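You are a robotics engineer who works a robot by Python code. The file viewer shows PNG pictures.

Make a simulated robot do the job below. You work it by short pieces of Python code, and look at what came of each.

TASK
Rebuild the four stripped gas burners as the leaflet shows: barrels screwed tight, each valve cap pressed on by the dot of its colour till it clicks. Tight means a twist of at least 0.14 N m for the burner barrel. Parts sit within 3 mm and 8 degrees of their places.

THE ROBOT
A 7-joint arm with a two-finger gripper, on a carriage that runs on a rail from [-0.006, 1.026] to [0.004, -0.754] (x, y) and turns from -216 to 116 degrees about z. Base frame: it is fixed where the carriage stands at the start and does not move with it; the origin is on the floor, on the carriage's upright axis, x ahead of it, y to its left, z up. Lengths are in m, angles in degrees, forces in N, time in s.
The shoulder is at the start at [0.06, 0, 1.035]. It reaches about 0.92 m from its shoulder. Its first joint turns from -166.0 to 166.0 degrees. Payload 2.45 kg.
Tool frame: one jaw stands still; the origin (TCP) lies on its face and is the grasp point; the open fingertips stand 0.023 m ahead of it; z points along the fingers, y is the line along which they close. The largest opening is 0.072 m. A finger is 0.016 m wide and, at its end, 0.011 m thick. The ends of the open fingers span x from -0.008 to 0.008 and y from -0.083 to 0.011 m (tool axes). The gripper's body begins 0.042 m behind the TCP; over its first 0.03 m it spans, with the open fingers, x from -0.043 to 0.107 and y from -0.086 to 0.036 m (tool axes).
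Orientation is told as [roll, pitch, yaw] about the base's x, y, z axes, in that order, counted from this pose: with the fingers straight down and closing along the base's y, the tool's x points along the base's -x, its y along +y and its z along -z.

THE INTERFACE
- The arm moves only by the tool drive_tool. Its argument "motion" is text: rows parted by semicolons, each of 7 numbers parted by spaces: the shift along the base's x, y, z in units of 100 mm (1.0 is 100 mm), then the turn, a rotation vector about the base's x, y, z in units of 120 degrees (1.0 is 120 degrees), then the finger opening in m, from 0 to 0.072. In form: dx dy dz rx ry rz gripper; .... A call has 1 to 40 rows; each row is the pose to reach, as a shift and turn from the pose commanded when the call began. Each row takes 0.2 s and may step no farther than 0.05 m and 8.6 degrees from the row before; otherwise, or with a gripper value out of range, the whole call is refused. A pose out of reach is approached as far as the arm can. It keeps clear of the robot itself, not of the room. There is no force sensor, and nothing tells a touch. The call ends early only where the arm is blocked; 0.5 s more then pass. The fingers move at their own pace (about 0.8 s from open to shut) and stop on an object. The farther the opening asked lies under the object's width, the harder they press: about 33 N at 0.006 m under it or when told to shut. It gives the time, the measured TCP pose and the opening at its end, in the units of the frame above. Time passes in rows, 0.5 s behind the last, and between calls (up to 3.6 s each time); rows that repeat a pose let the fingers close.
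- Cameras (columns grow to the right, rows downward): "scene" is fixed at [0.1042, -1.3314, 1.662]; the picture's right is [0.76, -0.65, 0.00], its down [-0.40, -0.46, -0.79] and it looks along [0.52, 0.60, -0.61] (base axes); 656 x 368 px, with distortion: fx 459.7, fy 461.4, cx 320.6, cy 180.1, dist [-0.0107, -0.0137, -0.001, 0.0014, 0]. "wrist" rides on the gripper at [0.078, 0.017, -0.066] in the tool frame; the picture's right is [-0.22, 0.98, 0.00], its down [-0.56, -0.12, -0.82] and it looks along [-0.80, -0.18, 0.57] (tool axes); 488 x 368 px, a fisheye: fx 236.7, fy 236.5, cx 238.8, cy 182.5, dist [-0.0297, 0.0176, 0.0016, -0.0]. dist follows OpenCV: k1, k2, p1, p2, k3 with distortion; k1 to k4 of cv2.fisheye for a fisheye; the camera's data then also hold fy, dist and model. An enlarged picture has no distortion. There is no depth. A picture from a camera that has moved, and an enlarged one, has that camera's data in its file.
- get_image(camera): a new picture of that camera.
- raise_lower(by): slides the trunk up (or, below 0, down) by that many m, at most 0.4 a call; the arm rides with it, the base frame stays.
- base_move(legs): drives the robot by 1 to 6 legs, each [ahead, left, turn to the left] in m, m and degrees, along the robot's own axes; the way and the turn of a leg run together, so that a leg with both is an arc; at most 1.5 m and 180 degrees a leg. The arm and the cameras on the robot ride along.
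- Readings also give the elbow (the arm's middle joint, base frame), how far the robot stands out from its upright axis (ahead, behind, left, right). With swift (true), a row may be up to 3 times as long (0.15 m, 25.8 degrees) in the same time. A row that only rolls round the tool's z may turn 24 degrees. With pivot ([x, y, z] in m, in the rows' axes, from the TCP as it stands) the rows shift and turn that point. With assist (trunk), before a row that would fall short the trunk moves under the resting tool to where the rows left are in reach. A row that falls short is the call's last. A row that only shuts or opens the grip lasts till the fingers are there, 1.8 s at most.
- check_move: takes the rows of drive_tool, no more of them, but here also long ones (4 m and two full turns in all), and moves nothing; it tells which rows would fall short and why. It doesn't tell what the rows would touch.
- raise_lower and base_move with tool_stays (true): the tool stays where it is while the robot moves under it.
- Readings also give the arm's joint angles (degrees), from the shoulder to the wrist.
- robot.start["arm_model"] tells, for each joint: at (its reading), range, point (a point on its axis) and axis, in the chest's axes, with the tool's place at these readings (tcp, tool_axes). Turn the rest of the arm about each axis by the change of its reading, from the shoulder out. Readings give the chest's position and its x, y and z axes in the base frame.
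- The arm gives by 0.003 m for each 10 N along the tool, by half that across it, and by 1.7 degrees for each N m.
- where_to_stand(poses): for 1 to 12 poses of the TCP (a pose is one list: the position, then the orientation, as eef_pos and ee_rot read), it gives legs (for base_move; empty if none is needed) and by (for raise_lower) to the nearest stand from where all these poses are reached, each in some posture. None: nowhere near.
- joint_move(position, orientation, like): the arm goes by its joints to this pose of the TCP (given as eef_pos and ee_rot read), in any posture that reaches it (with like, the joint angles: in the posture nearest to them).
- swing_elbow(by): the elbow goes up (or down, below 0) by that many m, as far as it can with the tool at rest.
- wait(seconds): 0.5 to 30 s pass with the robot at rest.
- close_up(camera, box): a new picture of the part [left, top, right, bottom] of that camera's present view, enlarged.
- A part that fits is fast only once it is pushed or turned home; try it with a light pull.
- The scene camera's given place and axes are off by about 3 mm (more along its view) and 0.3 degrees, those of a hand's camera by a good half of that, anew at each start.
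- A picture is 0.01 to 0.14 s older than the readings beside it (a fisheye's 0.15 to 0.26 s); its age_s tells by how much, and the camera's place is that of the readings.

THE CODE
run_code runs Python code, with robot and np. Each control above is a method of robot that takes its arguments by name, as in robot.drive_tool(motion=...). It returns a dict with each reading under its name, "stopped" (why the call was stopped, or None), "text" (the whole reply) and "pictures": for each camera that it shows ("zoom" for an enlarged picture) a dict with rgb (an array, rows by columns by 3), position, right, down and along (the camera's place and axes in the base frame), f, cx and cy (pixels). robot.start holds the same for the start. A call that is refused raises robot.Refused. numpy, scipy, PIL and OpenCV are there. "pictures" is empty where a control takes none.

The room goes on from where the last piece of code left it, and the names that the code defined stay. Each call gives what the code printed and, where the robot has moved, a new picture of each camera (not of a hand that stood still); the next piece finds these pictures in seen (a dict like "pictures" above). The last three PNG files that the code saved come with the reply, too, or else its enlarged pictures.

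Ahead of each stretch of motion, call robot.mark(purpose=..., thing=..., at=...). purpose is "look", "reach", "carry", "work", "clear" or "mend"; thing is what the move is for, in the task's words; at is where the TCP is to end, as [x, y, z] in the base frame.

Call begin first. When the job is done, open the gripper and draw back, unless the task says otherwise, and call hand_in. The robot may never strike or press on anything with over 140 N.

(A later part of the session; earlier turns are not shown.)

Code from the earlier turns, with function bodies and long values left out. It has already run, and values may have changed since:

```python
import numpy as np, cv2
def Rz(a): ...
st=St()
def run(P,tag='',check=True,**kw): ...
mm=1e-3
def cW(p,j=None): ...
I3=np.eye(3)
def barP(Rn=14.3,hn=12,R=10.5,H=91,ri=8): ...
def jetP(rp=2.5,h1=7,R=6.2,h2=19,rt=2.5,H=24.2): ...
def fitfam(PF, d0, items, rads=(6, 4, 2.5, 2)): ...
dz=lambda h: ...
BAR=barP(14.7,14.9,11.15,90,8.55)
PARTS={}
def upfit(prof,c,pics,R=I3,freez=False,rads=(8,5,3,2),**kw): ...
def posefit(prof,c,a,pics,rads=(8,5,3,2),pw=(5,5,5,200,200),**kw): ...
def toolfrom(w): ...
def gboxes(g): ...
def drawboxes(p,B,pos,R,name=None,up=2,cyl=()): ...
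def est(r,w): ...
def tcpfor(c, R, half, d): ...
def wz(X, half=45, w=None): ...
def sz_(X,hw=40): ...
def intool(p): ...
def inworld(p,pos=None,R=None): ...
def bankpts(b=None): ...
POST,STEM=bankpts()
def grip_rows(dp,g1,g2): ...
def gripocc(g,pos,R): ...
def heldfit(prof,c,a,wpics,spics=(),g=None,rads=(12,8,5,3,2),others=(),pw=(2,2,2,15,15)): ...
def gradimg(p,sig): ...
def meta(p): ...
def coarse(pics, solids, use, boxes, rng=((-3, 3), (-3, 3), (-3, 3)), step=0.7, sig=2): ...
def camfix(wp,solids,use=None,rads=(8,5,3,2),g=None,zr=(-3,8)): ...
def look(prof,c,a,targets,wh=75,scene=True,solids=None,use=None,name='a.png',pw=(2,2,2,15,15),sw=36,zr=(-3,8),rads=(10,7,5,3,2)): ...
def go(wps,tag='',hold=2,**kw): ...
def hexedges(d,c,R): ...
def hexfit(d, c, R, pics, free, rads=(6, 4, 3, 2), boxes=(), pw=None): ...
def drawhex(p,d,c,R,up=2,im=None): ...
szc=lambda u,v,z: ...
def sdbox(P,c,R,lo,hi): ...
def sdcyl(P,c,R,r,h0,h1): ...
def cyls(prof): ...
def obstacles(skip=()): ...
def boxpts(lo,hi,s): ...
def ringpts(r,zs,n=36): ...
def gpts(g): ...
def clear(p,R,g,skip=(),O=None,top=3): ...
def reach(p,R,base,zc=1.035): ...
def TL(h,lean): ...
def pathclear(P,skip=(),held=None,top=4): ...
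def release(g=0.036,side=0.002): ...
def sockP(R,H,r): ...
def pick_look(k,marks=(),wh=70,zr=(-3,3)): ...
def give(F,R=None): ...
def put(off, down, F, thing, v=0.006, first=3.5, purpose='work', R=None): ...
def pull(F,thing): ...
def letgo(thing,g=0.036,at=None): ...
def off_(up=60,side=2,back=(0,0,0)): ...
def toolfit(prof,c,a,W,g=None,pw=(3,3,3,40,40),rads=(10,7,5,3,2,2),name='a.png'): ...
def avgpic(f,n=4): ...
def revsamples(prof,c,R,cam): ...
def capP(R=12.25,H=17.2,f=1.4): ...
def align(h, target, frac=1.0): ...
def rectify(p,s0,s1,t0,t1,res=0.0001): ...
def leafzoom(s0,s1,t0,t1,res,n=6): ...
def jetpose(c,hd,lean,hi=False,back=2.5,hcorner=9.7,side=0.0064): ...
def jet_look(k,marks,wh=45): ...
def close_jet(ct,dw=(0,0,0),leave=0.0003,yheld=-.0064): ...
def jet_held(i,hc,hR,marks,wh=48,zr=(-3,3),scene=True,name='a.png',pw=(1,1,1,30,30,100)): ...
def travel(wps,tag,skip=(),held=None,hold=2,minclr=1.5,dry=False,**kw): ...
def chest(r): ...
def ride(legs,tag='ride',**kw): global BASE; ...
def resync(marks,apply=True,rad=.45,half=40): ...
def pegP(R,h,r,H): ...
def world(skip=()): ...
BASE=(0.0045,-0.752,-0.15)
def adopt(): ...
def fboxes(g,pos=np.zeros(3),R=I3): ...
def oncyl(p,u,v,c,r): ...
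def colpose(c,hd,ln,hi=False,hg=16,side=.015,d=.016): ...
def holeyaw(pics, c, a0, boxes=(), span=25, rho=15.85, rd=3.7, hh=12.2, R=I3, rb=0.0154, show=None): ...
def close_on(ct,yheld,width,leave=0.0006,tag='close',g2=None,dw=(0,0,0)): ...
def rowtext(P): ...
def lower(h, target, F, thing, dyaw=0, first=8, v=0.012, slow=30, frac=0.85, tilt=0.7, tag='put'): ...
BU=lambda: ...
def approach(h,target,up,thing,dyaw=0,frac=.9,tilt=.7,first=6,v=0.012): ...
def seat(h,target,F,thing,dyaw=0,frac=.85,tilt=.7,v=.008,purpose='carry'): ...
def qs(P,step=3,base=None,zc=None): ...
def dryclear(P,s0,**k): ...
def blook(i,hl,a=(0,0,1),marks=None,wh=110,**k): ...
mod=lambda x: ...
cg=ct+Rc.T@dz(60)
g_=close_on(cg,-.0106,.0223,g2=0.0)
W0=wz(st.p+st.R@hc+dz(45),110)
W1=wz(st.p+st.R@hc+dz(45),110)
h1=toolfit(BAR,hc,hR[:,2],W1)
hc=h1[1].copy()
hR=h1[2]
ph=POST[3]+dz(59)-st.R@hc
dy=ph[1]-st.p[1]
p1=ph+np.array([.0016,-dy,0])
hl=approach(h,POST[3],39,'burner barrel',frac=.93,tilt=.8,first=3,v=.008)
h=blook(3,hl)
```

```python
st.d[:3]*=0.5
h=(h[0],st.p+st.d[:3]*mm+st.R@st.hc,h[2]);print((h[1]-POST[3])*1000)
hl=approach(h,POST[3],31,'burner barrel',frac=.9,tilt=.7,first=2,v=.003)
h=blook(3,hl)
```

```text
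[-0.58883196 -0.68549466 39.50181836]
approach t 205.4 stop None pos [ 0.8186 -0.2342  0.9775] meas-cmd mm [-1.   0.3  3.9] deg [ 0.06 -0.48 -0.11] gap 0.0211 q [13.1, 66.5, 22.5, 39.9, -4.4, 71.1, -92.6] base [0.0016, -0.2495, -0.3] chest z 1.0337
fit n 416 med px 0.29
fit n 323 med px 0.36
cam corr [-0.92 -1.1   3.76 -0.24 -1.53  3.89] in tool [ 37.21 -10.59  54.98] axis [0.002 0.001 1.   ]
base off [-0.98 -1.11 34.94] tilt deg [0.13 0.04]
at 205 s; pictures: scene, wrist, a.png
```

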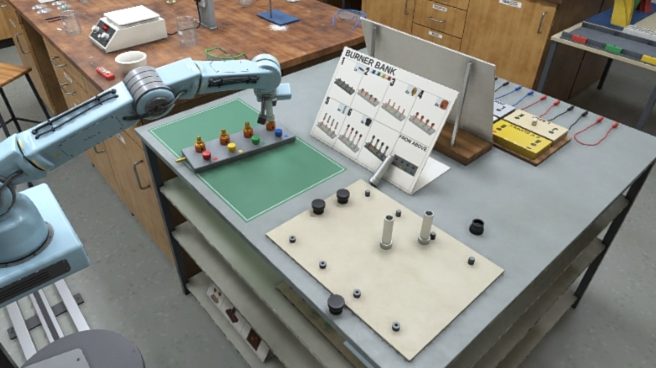

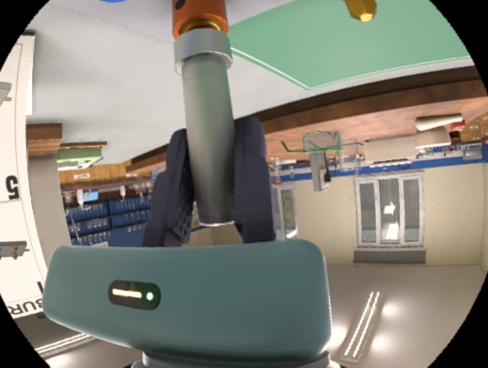

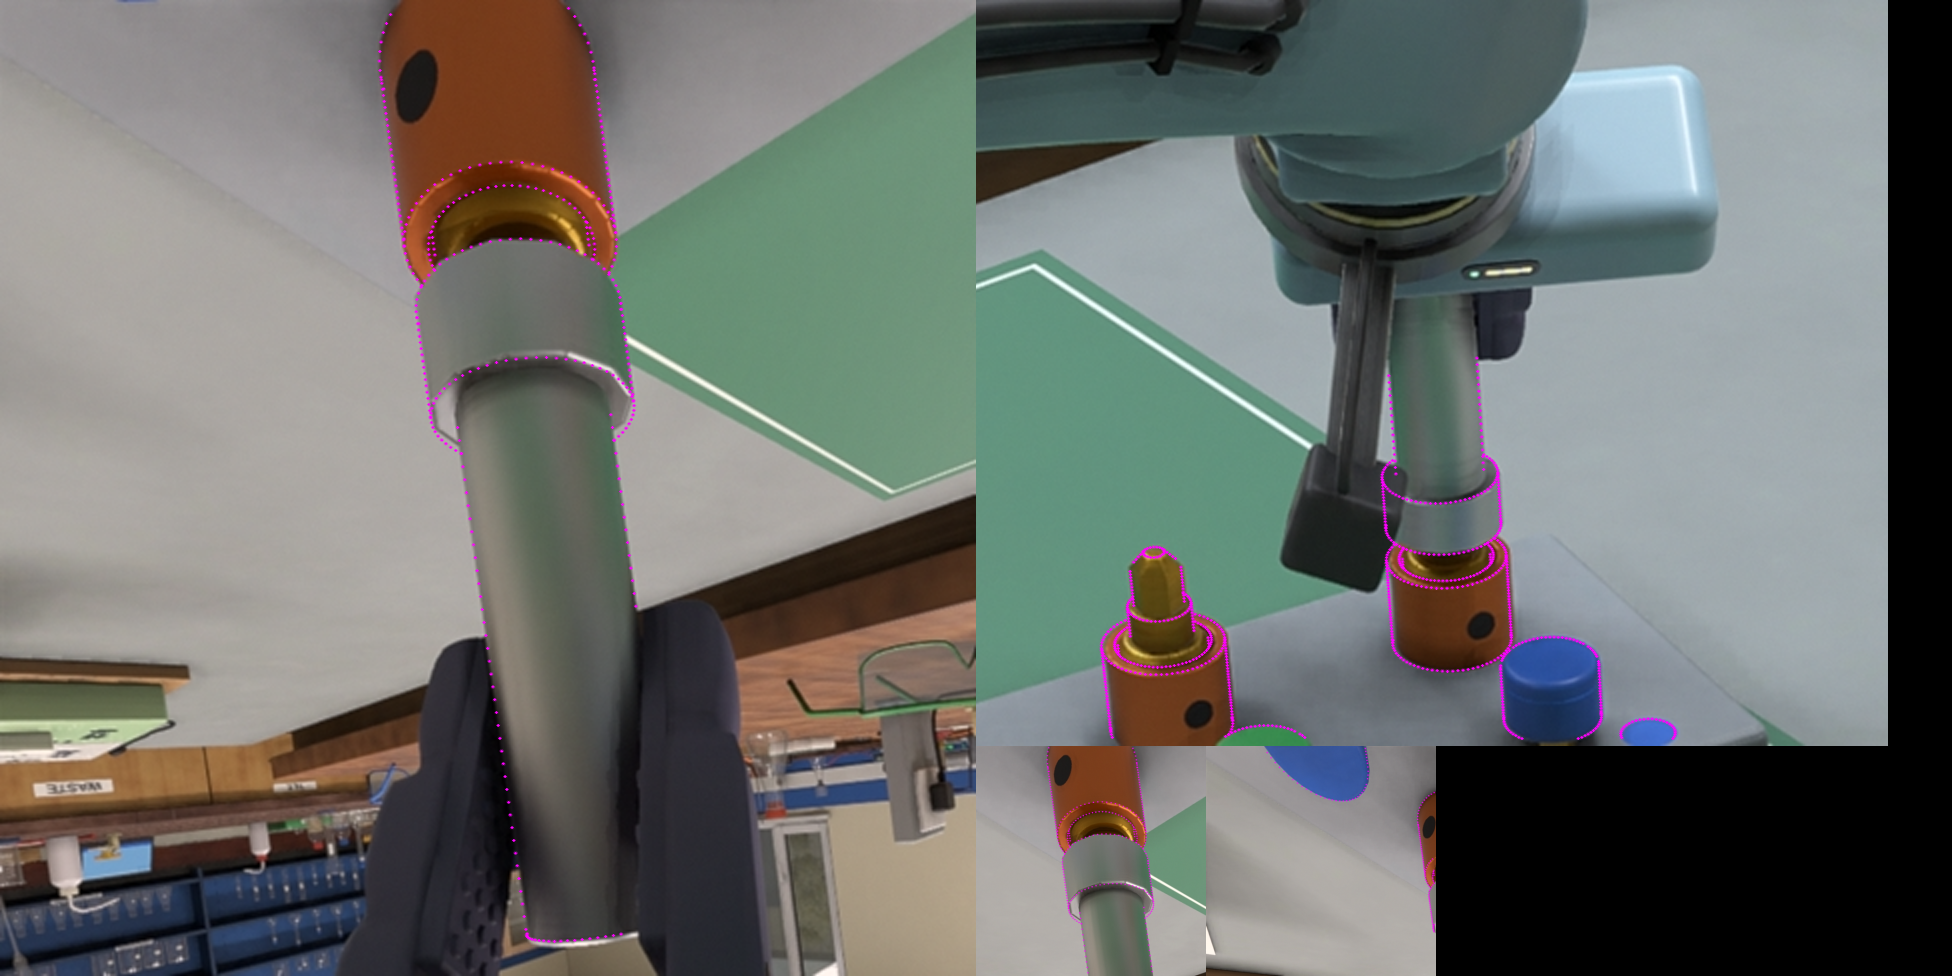

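```python
def heading(R=None):
    R=st.R if R is None else R;y=R[:,1];return np.degrees(np.arctan2(y[1],y[0]))-90
def arc(A,ang,dzz=0,g=None,w=7.6,start=None,shift=(0,0,0),e=1.5):
    p0,R0_,g0=start or (st.p,st.R,st.g);T=abs(ang)/w;e=min(e,T);n=int(np.ceil(T+e-1e-6));tt=np.linspace(0,T+e,n+1)[1:]
    ss=np.where(tt<e,tt**2/(2*e),np.where(tt>T,T-(T+e-tt)**2/(2*e),tt-e/2))/T
    return [(A+Rz(ang*s)@(p0-A)+dz(dzz*s)+np.array(shift)*s,Rz(ang*s)@R0_,g0 if g is None else g) for s in ss]
gp=hc+hR[:,2]*.06;print(gp*1000,heading())
s0=(st.p+np.array([.3,.5,2.0])*mm,st.R,st.g);A=s0[0]+st.R@gp;print((A-POST[3])*1000)
P=[s0]+arc(A,-113,dzz=-1.0,start=s0)
qs(P,2);print(pathclear(P,top=4));print(robot.check_move(motion=rowtext(P))['text'])
```

```text
[  1.32422433 -10.82995025   6.88034034] 60.12523423234455
[ 0.49045253  0.12680757 93.19140419]
0 [ 0.82  -0.234  0.976] [ 13.  67.  22.  39.  -5.  72. -92.] 0.0 0.7149 0.0
2 [ 0.82  -0.232  0.976] [ 13.  63.  22.  47.  -2.  60. -81.] 0.0 0.7003 0.0
4 [ 0.822 -0.23   0.975] [ 13.  59.  22.  56.  -4.  45. -59.] 0.0 0.6808 0.0
6 [ 0.824 -0.228  0.975] [ 12.  57.  22.  61. -15.  34. -31.] 0.0 0.668 0.0
8 [ 0.826 -0.226  0.975] [  9.  56.  22.  63. -36.  32.   2.] 0.0 0.6631 0.0
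10 [ 0.829 -0.226  0.975] [  7.  57.  22.  62. -55.  38.  30.] 0.0 0.6667 0.0
12 [ 0.832 -0.226  0.975] [  4.  59.  22.  57. -67.  49.  46.] 0.0 0.6784 0.0
14 [ 0.835 -0.226  0.975] [  1.  63.  22.  49. -75.  63.  54.] 0.0 0.6971 0.0
16 [ 0.837 -0.227  0.975] [ -3.  69.  22.  35. -80.  79.  55.] 0.0 0.7197 0.0
17 [ 0.838 -0.228  0.975] [ -4.  70.  22.  31. -81.  82.  54.] 0.0 0.7239 0.0
[(24.4, 'F:jet4', 0), (38.0, 'B:jet2', 8), (39.6, 'F:post4', 0), (46.7, 'B:jet3', 9)]
every row is in reach
at 205 s; pictures: scene, wrist
```

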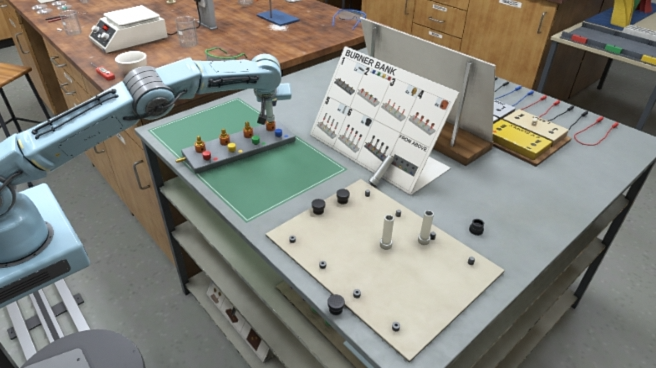

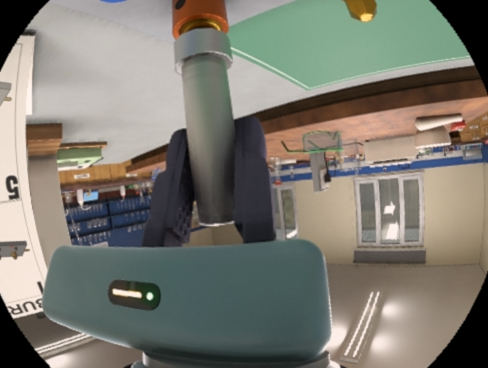

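```python
robot.mark(purpose='work',thing='burner barrel',at=P[-1][0].tolist())
P1=[s0]+arc(A,-55,dzz=-0.5,start=s0,w=6.5)
run(P1+[P1[-1]]*2,'turn')
h=blook(3,hc+st.R.T@dz(2),a=st.R@hR[:,2],marks=[POST[3]+dz(20),STEM[3]+dz(10),POST[2]+dz(40)])
```

```text
turn t 208.1 stop None pos [ 0.8261 -0.2261  0.9756] meas-cmd mm [-0.7  0.1  0.5] deg [-0.36 -0.32 -0.11] gap 0.0211 q [-5.2, 54.5, -7.9, 63.7, 10.6, 30.0, -24.2] base [0.0016, -0.2495, -0.4] chest z 1.0336
fit n 721 med px 0.28
fit n 350 med px 0.37
cam corr [-0.64 -2.35  2.33 -8.61 -1.46  6.9 ] in tool [ 37.36 -10.55  54.33] axis [0.007 0.005 1.   ]
base off [-0.49 -1.83 35.44] tilt deg [0.4 0.3]
at 208 s; pictures: scene, wrist, a.png
```

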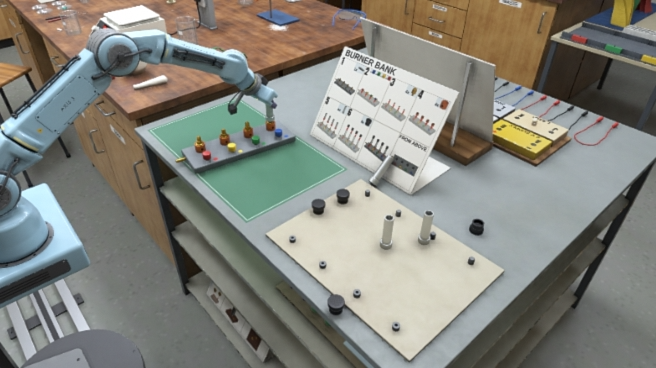

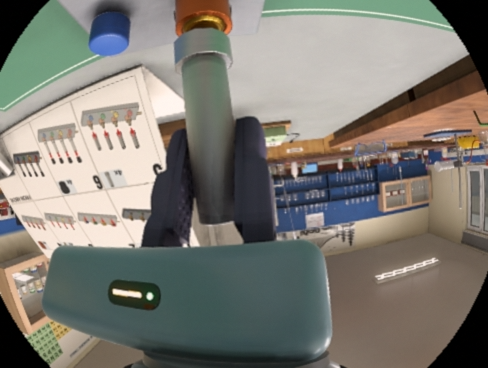

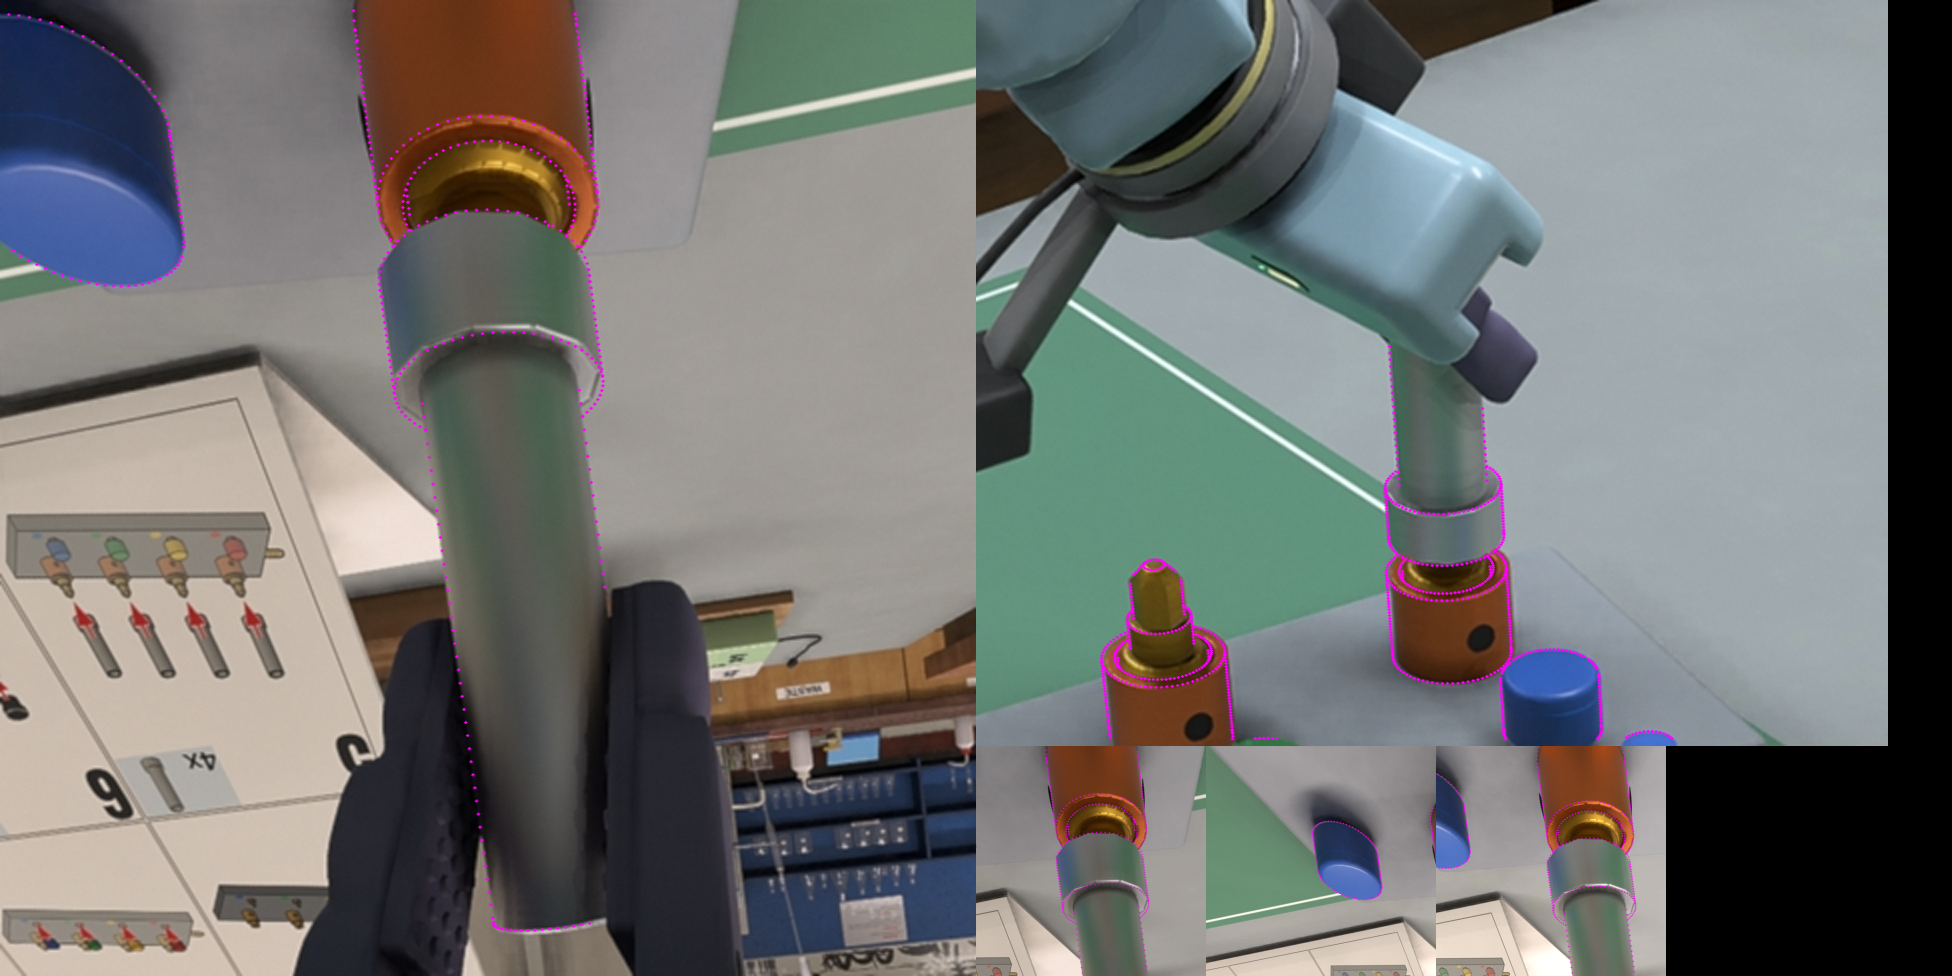

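```python
off=h[1]-POST[3]
robot.mark(purpose='mend',thing='burner barrel',at=(st.p-np.r_[off[:2],.002]).tolist())
sh=-np.r_[off[:2],0]*0.95
pz=st.p.copy()
go([(pz+sh*.5+dz(3),None,None,.003),(pz+sh+dz(2.5),None,None,.002),(pz+sh+dz(-2),None,None,.0025)],'shift',blend=.001)
h=blook(3,hc+st.R.T@dz(1),a=st.R@hR[:,2],marks=[POST[3]+dz(20),STEM[3]+dz(10)])
print('cmd base',(st.p+st.R@hc-POST[3])*1000)
```

```text
shift t 209.6 stop None pos [ 0.8259 -0.2257  0.976 ] meas-cmd mm [-1.4 -1.2  2.9] deg [-0.65 -0.55 -0.15] gap 0.0211 q [-5.4, 54.5, -8.1, 63.8, 10.6, 29.3, -24.0] base [0.0016, -0.2495, -0.4] chest z 1.0337
fit n 502 med px 0.28
fit n 347 med px 0.38
cam corr [-0.51 -3.62  4.12 -9.84 -2.93  6.04] in tool [ 37.19 -10.75  54.03] axis [0.    0.008 1.   ]
base off [ 0.06 -1.56 35.57] tilt deg [0.02 0.47]
cmd base [ 0.93011075  2.0074499  30.69158432]
at 210 s; pictures: scene, wrist, a.png
```

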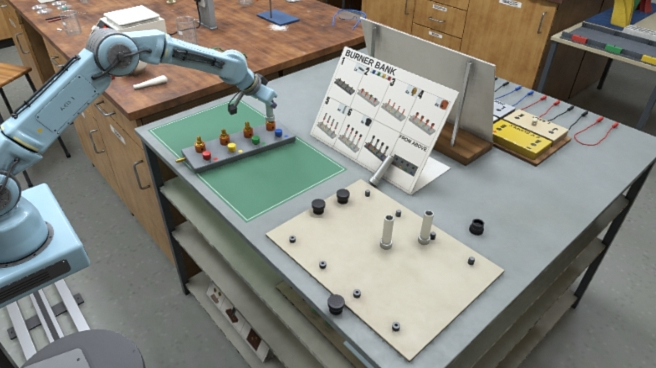

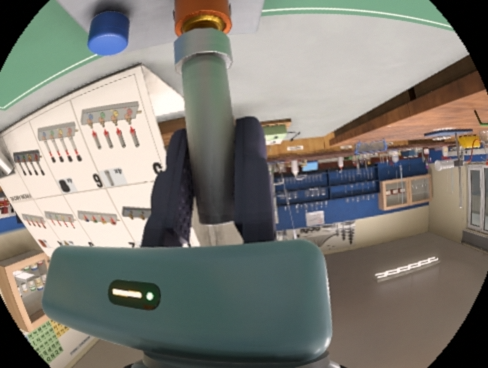

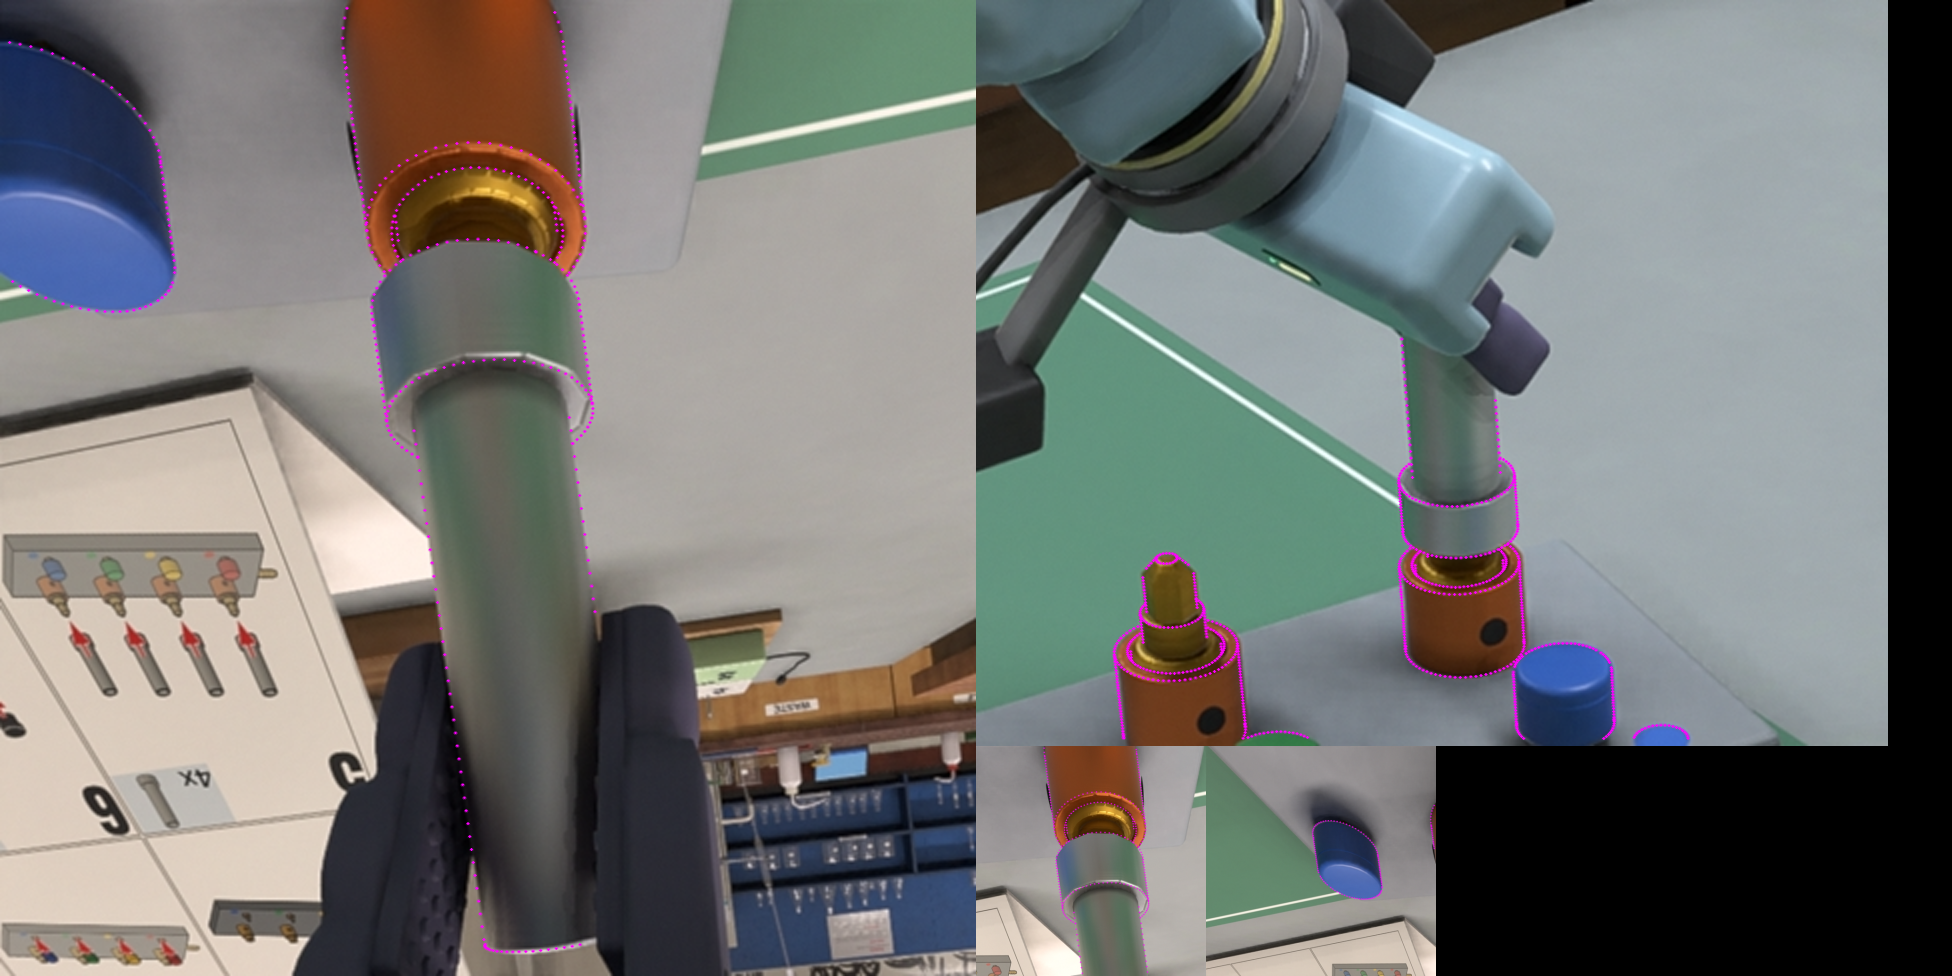

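```python
robot.mark(purpose='mend',thing='burner barrel',at=(st.p+dz(6.5)).tolist())
go([(st.p+dz(6.5),None,None,.004)],'lift',hold=2)
h=blook(3,hc,a=st.R@hR[:,2],marks=[POST[3]+dz(20),STEM[3]+dz(10)])
print('cmd base',(st.p+st.R@hc-POST[3])*1000)
```

```text
lift t 210.9 stop None pos [ 0.8271 -0.226   0.9786] meas-cmd mm [-0.2 -1.5 -1. ] deg [-0.55  0.06 -0.12] gap 0.0211 q [-5.4, 54.5, -8.2, 63.2, 10.3, 30.6, -24.1] base [0.0016, -0.2495, -0.4] chest z 1.0336
fit n 526 med px 0.29
fit n 350 med px 0.4
cam corr [-0.71 -2.98 -0.54 -7.25 -0.88  4.69] in tool [ 37.44 -10.76  54.45] axis [0.007 0.004 1.   ]
base off [-0.07 -0.93 36.93] tilt deg [0.42 0.23]
cmd base [ 0.93011075  2.0074499  37.19158432]
at 211 s; pictures: scene, wrist, a.png
```

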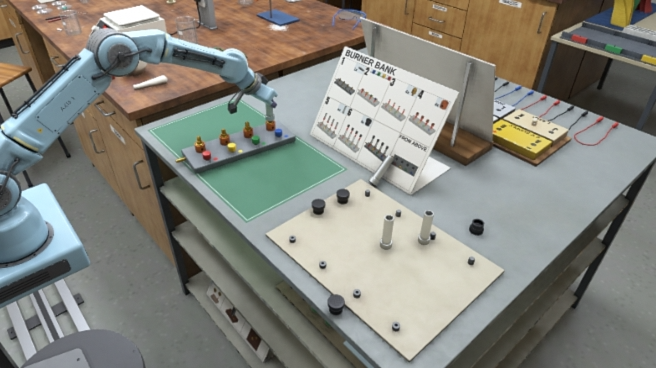

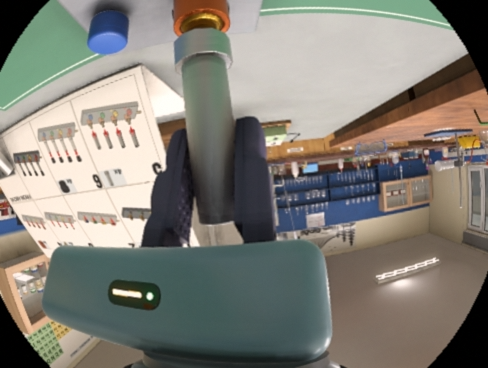

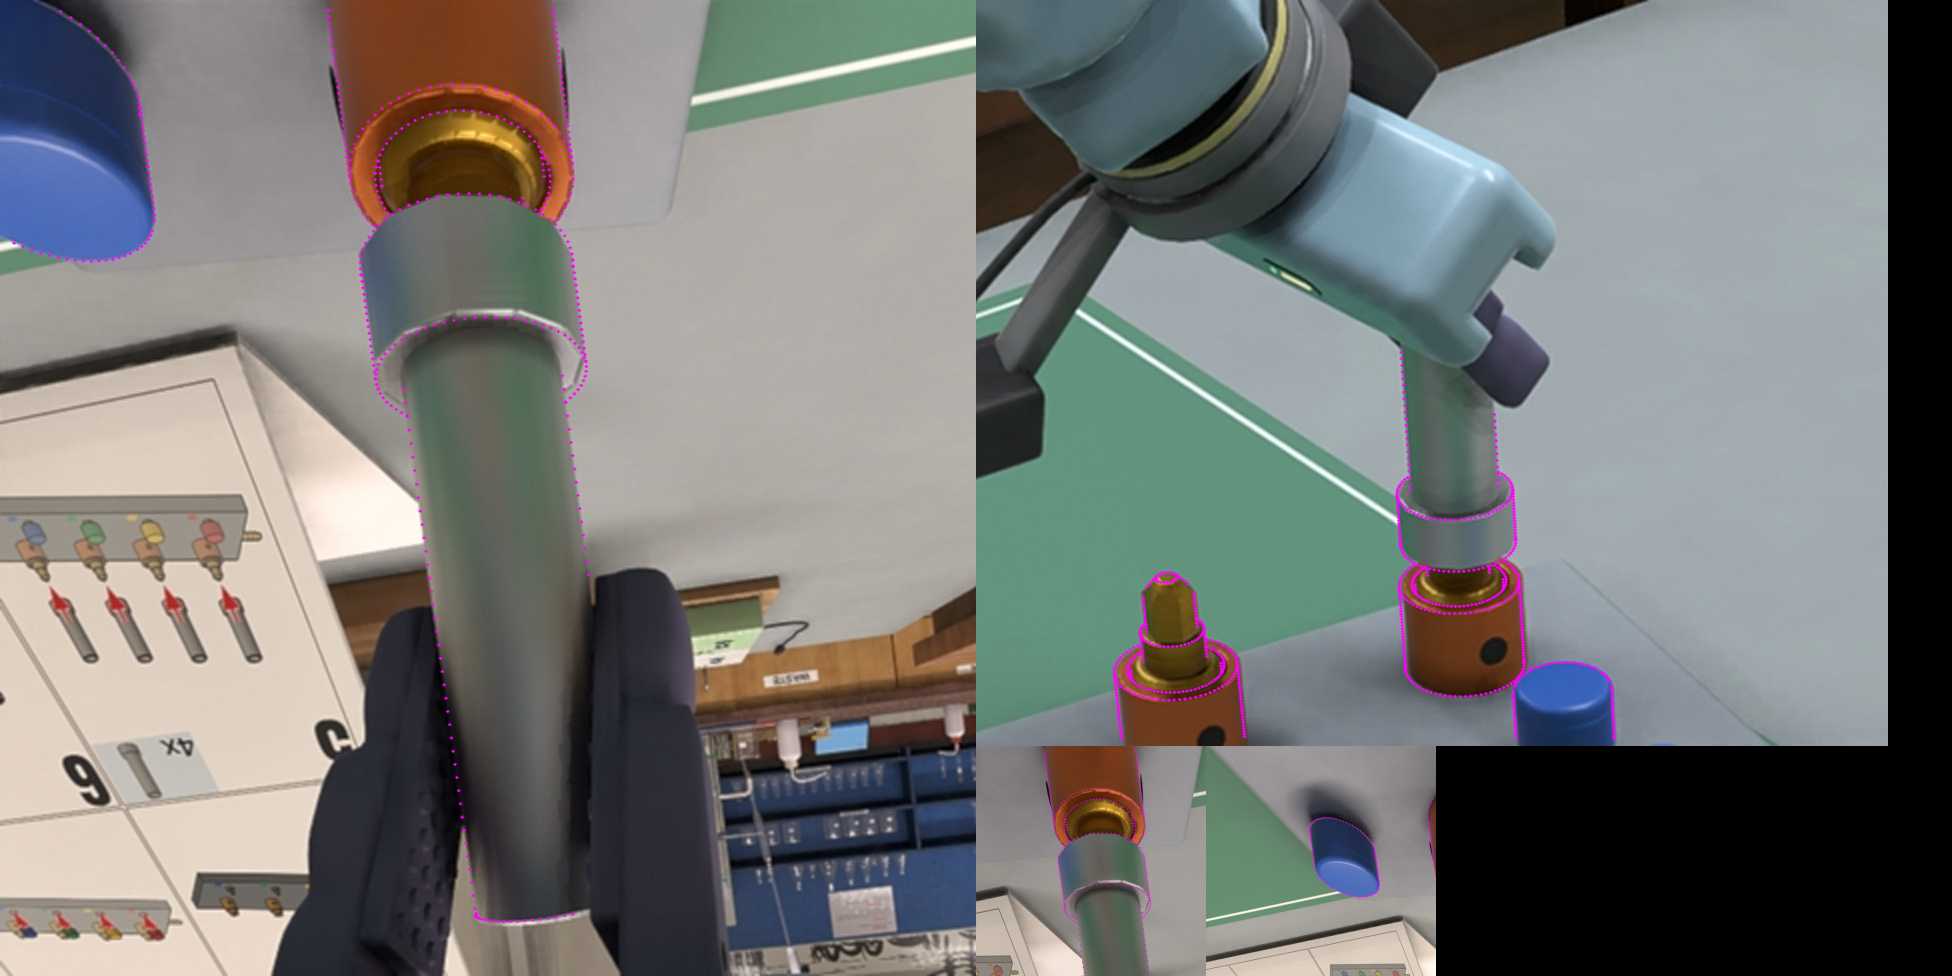

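```python
sh=np.array([0.1,1.0,0])*mm
robot.mark(purpose='carry',thing='burner barrel',at=(st.p+sh-dz(6)).tolist())
go([(st.p+sh,None,None,.002)],'shift',hold=1)
h=blook(3,hc,a=st.R@hR[:,2],marks=[POST[3]+dz(20),STEM[3]+dz(10)])
off=h[1]-POST[3]
if np.linalg.norm(off[:2])<.0005:
    go([(st.p-dz(6.5),None,None,.0025)],'lower',hold=2)
    h=blook(3,hc,a=st.R@hR[:,2],marks=[POST[3]+dz(20),STEM[3]+dz(10)])
print('cmd base',(st.p+st.R@hc-POST[3])*1000)
```

```text
shift t 211.6 stop None pos [ 0.8261 -0.2232  0.9785] meas-cmd mm [-1.3  0.3 -1.1] deg [-0.55  0.06 -0.12] gap 0.0211 q [-5.6, 54.5, -8.3, 63.2, 10.2, 30.7, -23.9] base [0.0016, -0.2495, -0.4] chest z 1.0336
fit n 531 med px 0.28
fit n 350 med px 0.38
cam corr [-0.77 -2.33  0.41 -7.82 -0.83  4.63] in tool [ 37.43 -10.8   54.43] axis [0.007 0.005 1.   ]
base off [-0.03  0.69 37.89] tilt deg [0.41 0.26]
cmd base [ 1.03011075  3.0074499  37.19158432]
at 212 s; pictures: scene, wrist, a.png
```

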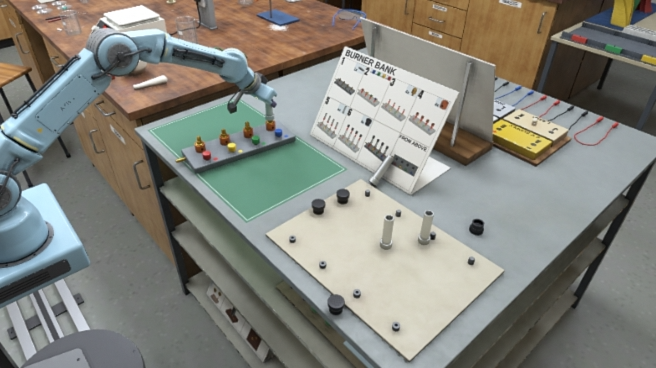

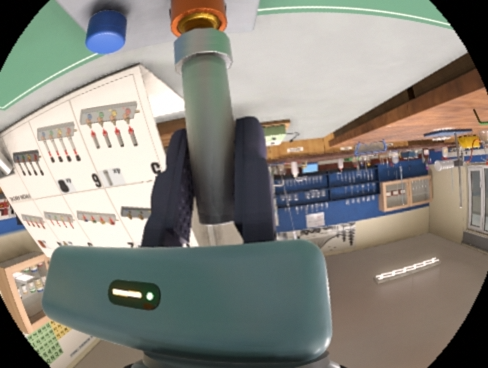

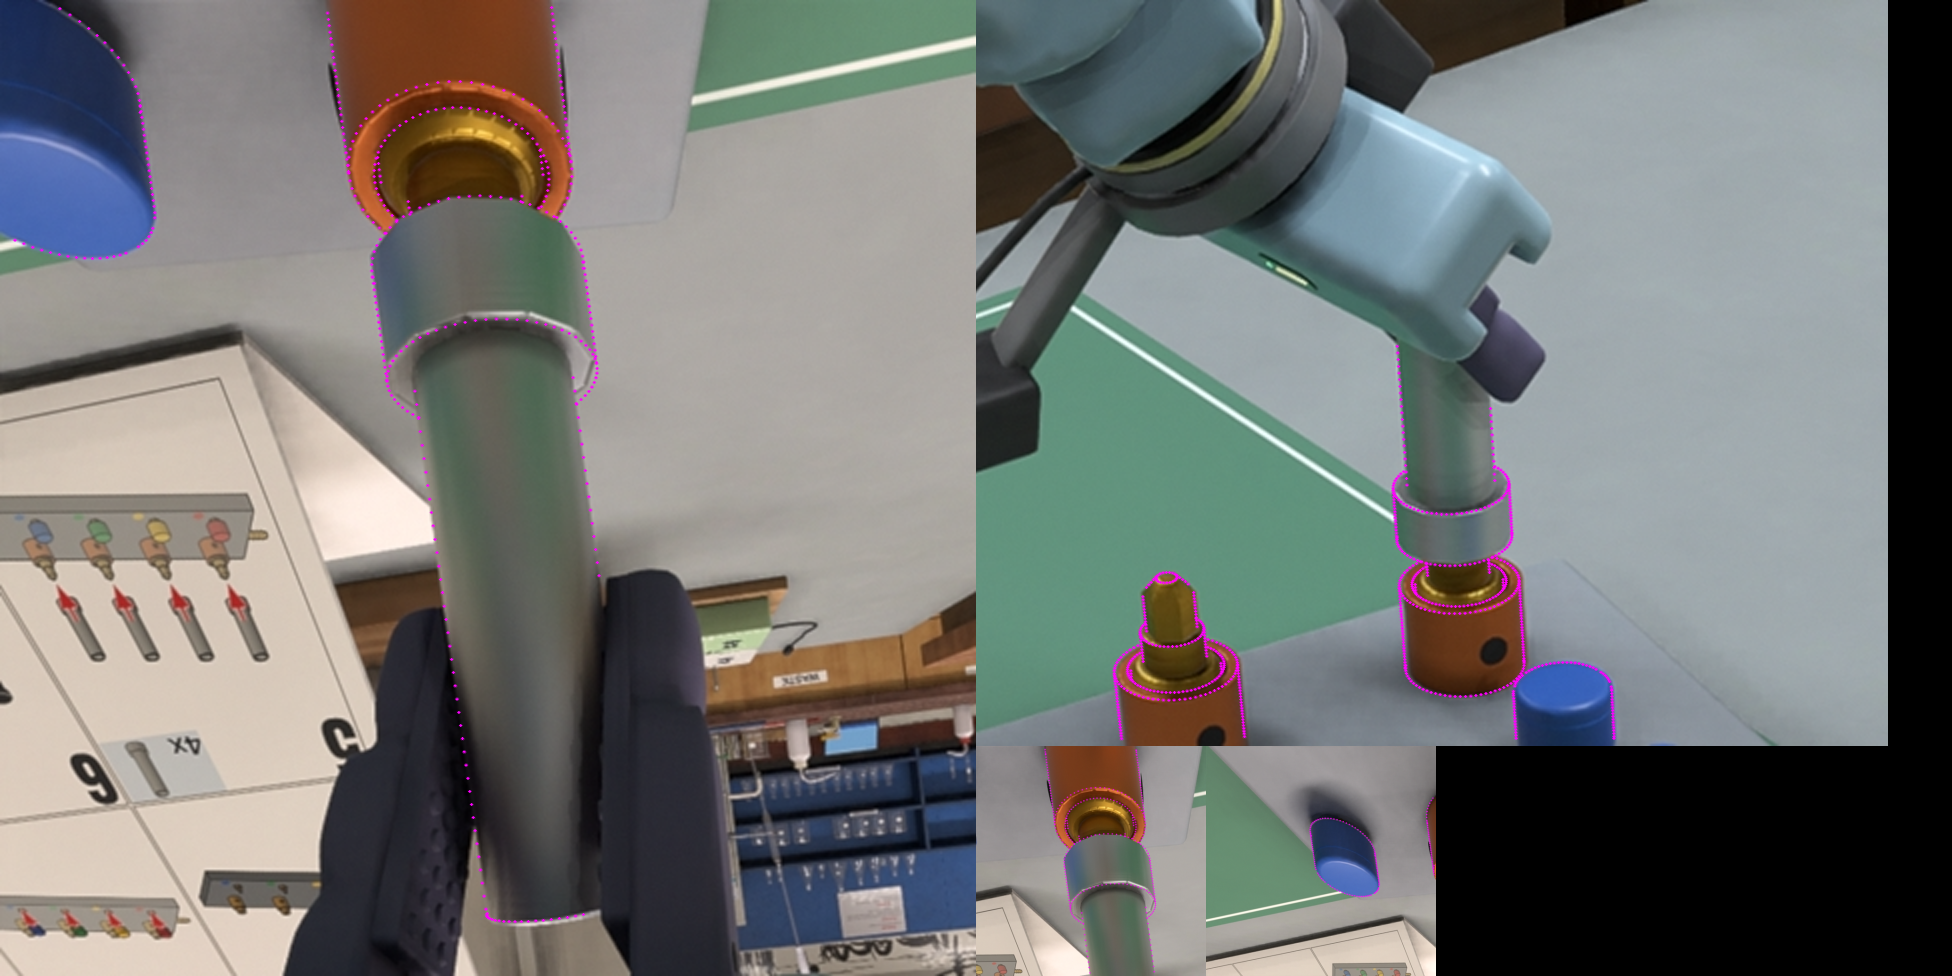

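```python
h=blook(3,hc,a=st.R@hR[:,2],marks=[POST[3]+dz(20),STEM[3]+dz(10)])
w=robot.get_image(camera='wrist');print(w['text'][:400])
```

```text
fit n 531 med px 0.29
fit n 349 med px 0.38
cam corr [-0.77 -2.34  0.4  -7.8  -0.85  4.65] in tool [ 37.42 -10.79  54.43] axis [0.007 0.005 1.   ]
base off [-0.03  0.68 37.89] tilt deg [0.42 0.27]
taken
at 212 s; pictures: a.png
```

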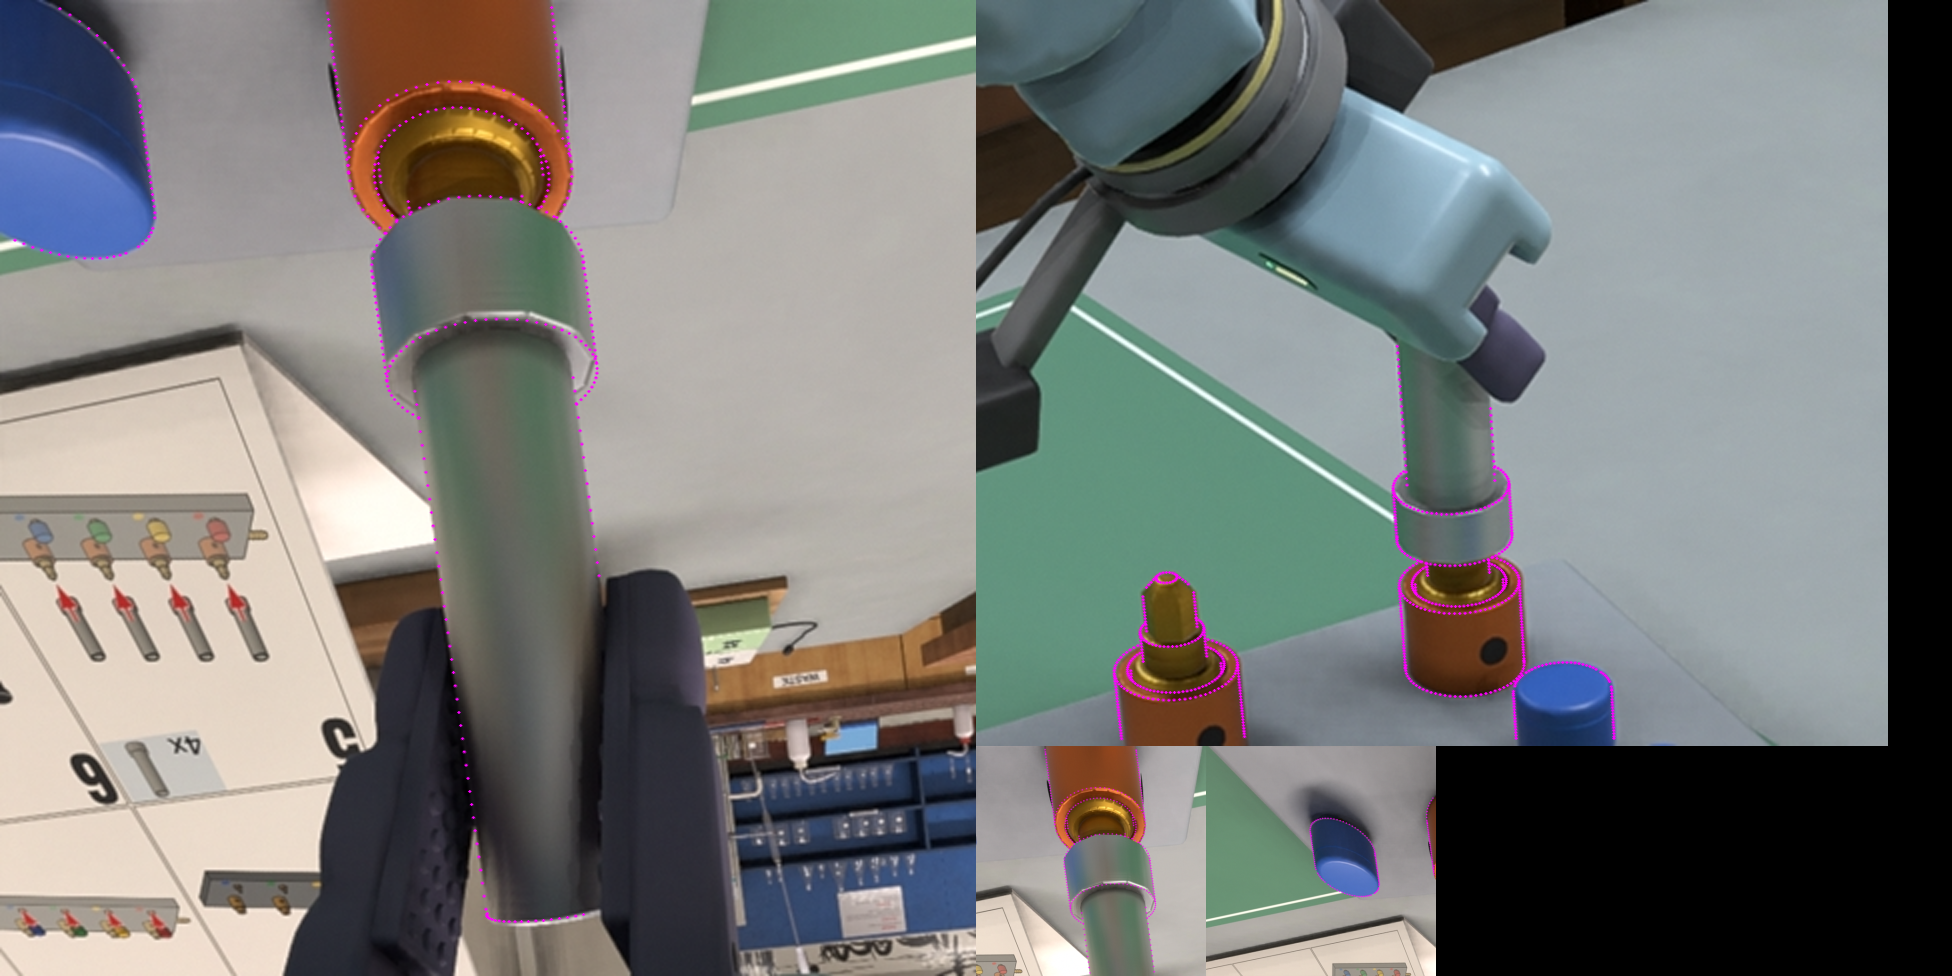

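```python
sh=np.array([0.0,-0.55,0])*mm
robot.mark(purpose='carry',thing='burner barrel',at=(st.p+sh-dz(6.5)).tolist())
go([(st.p+sh-dz(1),None,None,.001),(st.p+sh-dz(6.5),None,None,.002)],'lower',hold=2,blend=.0005)
h=blook(3,hc,a=st.R@hR[:,2],marks=[POST[3]+dz(20),STEM[3]+dz(10)])
print('cmd base',(st.p+st.R@hc-POST[3])*1000)
```

```text
lower t 213.3 stop None pos [ 0.8264 -0.2239  0.9731] meas-cmd mm [-1.   0.1 -0. ] deg [-0.3  -0.01 -0.15] gap 0.0211 q [-5.3, 54.8, -7.9, 63.5, 10.5, 30.0, -24.0] base [0.0016, -0.2495, -0.4] chest z 1.0337
fit n 511 med px 0.26
fit n 350 med px 0.35
cam corr [-1.09 -2.71  1.57 -5.66 -0.58  3.36] in tool [ 36.99 -10.58  54.9 ] axis [-0.004 -0.002  1.   ]
base off [ 0.26  0.03 32.45] tilt deg [-0.26 -0.1 ]
cmd base [ 1.03011075  2.4574499  30.69158432]
at 213 s; pictures: scene, wrist, a.png
```

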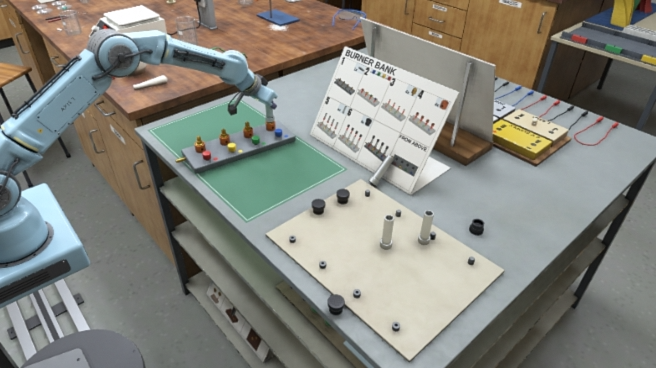

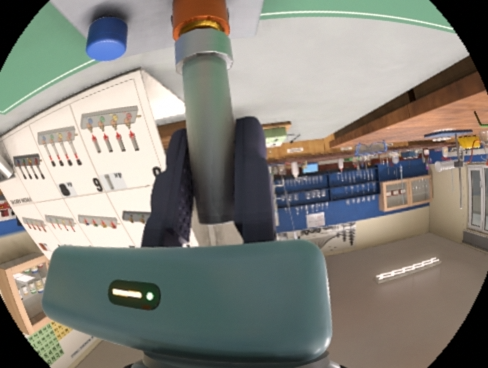

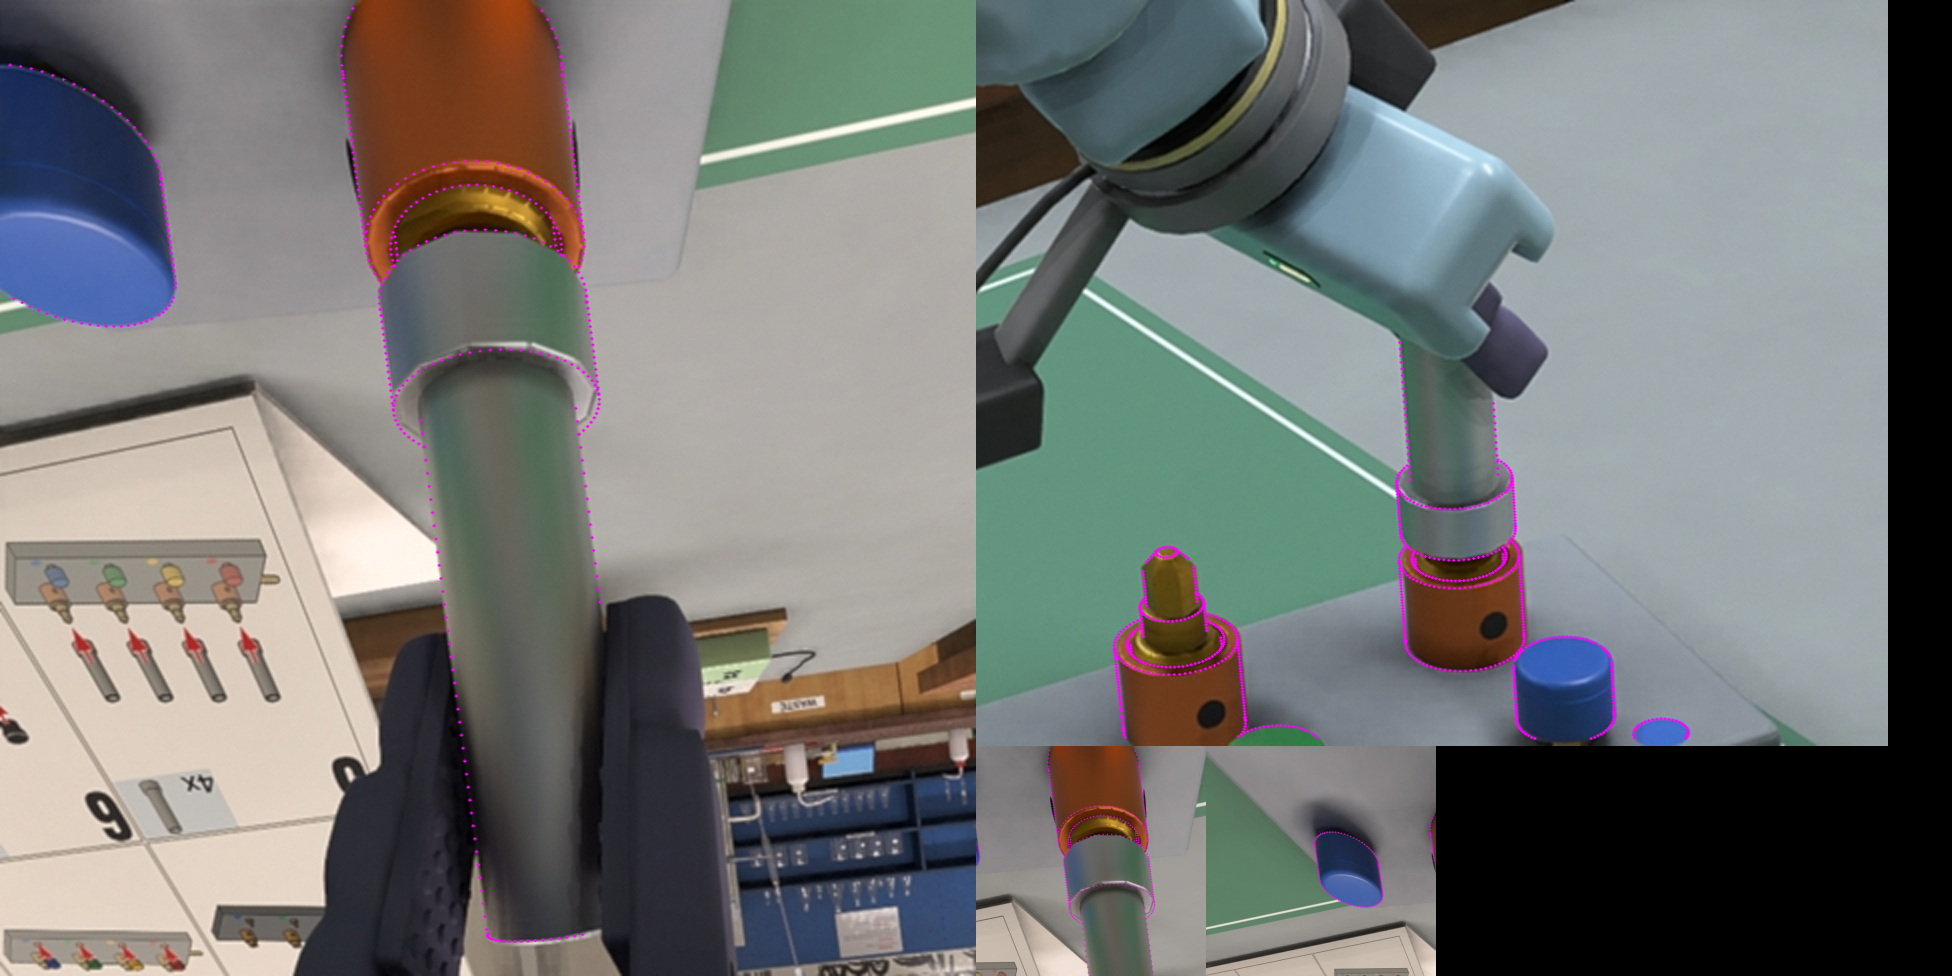

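```python
A=st.p+st.R@gp;print((A-POST[3])*1000,heading())
P=arc(A,-58,dzz=-1.5,w=6.5,shift=(0,-.0005,0))
robot.mark(purpose='work',thing='burner barrel',at=P[-1][0].tolist())
run(P+[P[-1]]*2,'turn')
h=blook(3,hc+st.R.T@dz(2),a=st.R@hR[:,2],marks=[POST[3]+dz(20),STEM[3]+dz(10)])
print('cmd base',(st.p+st.R@hc-POST[3])*1000)
```

```text
[ 1.05781324  2.31306281 90.69140419] 5.125234232344525
turn t 216.0 stop None pos [ 0.8361 -0.2257  0.9742] meas-cmd mm [-2.1  0.3  2.6] deg [0.22 0.55 0.26] gap 0.0211 q [-20.0, 74.6, -52.7, 31.3, -0.2, 73.9, 35.6] base [0.0016, -0.2495, -0.3] chest z 1.0337
fit n 702 med px 0.31
fit n 438 med px 0.44
cam corr [-3.09 -2.55  2.71 -2.16  3.16 11.16] in tool [36.16 -9.78 55.34] axis [-0.019  0.037  0.999]
base off [-0.33 -1.01 32.23] tilt deg [-1.08  2.09]
cmd base [ 1.16558035  1.91306935 29.19158432]
at 216 s; pictures: scene, wrist, a.png
```

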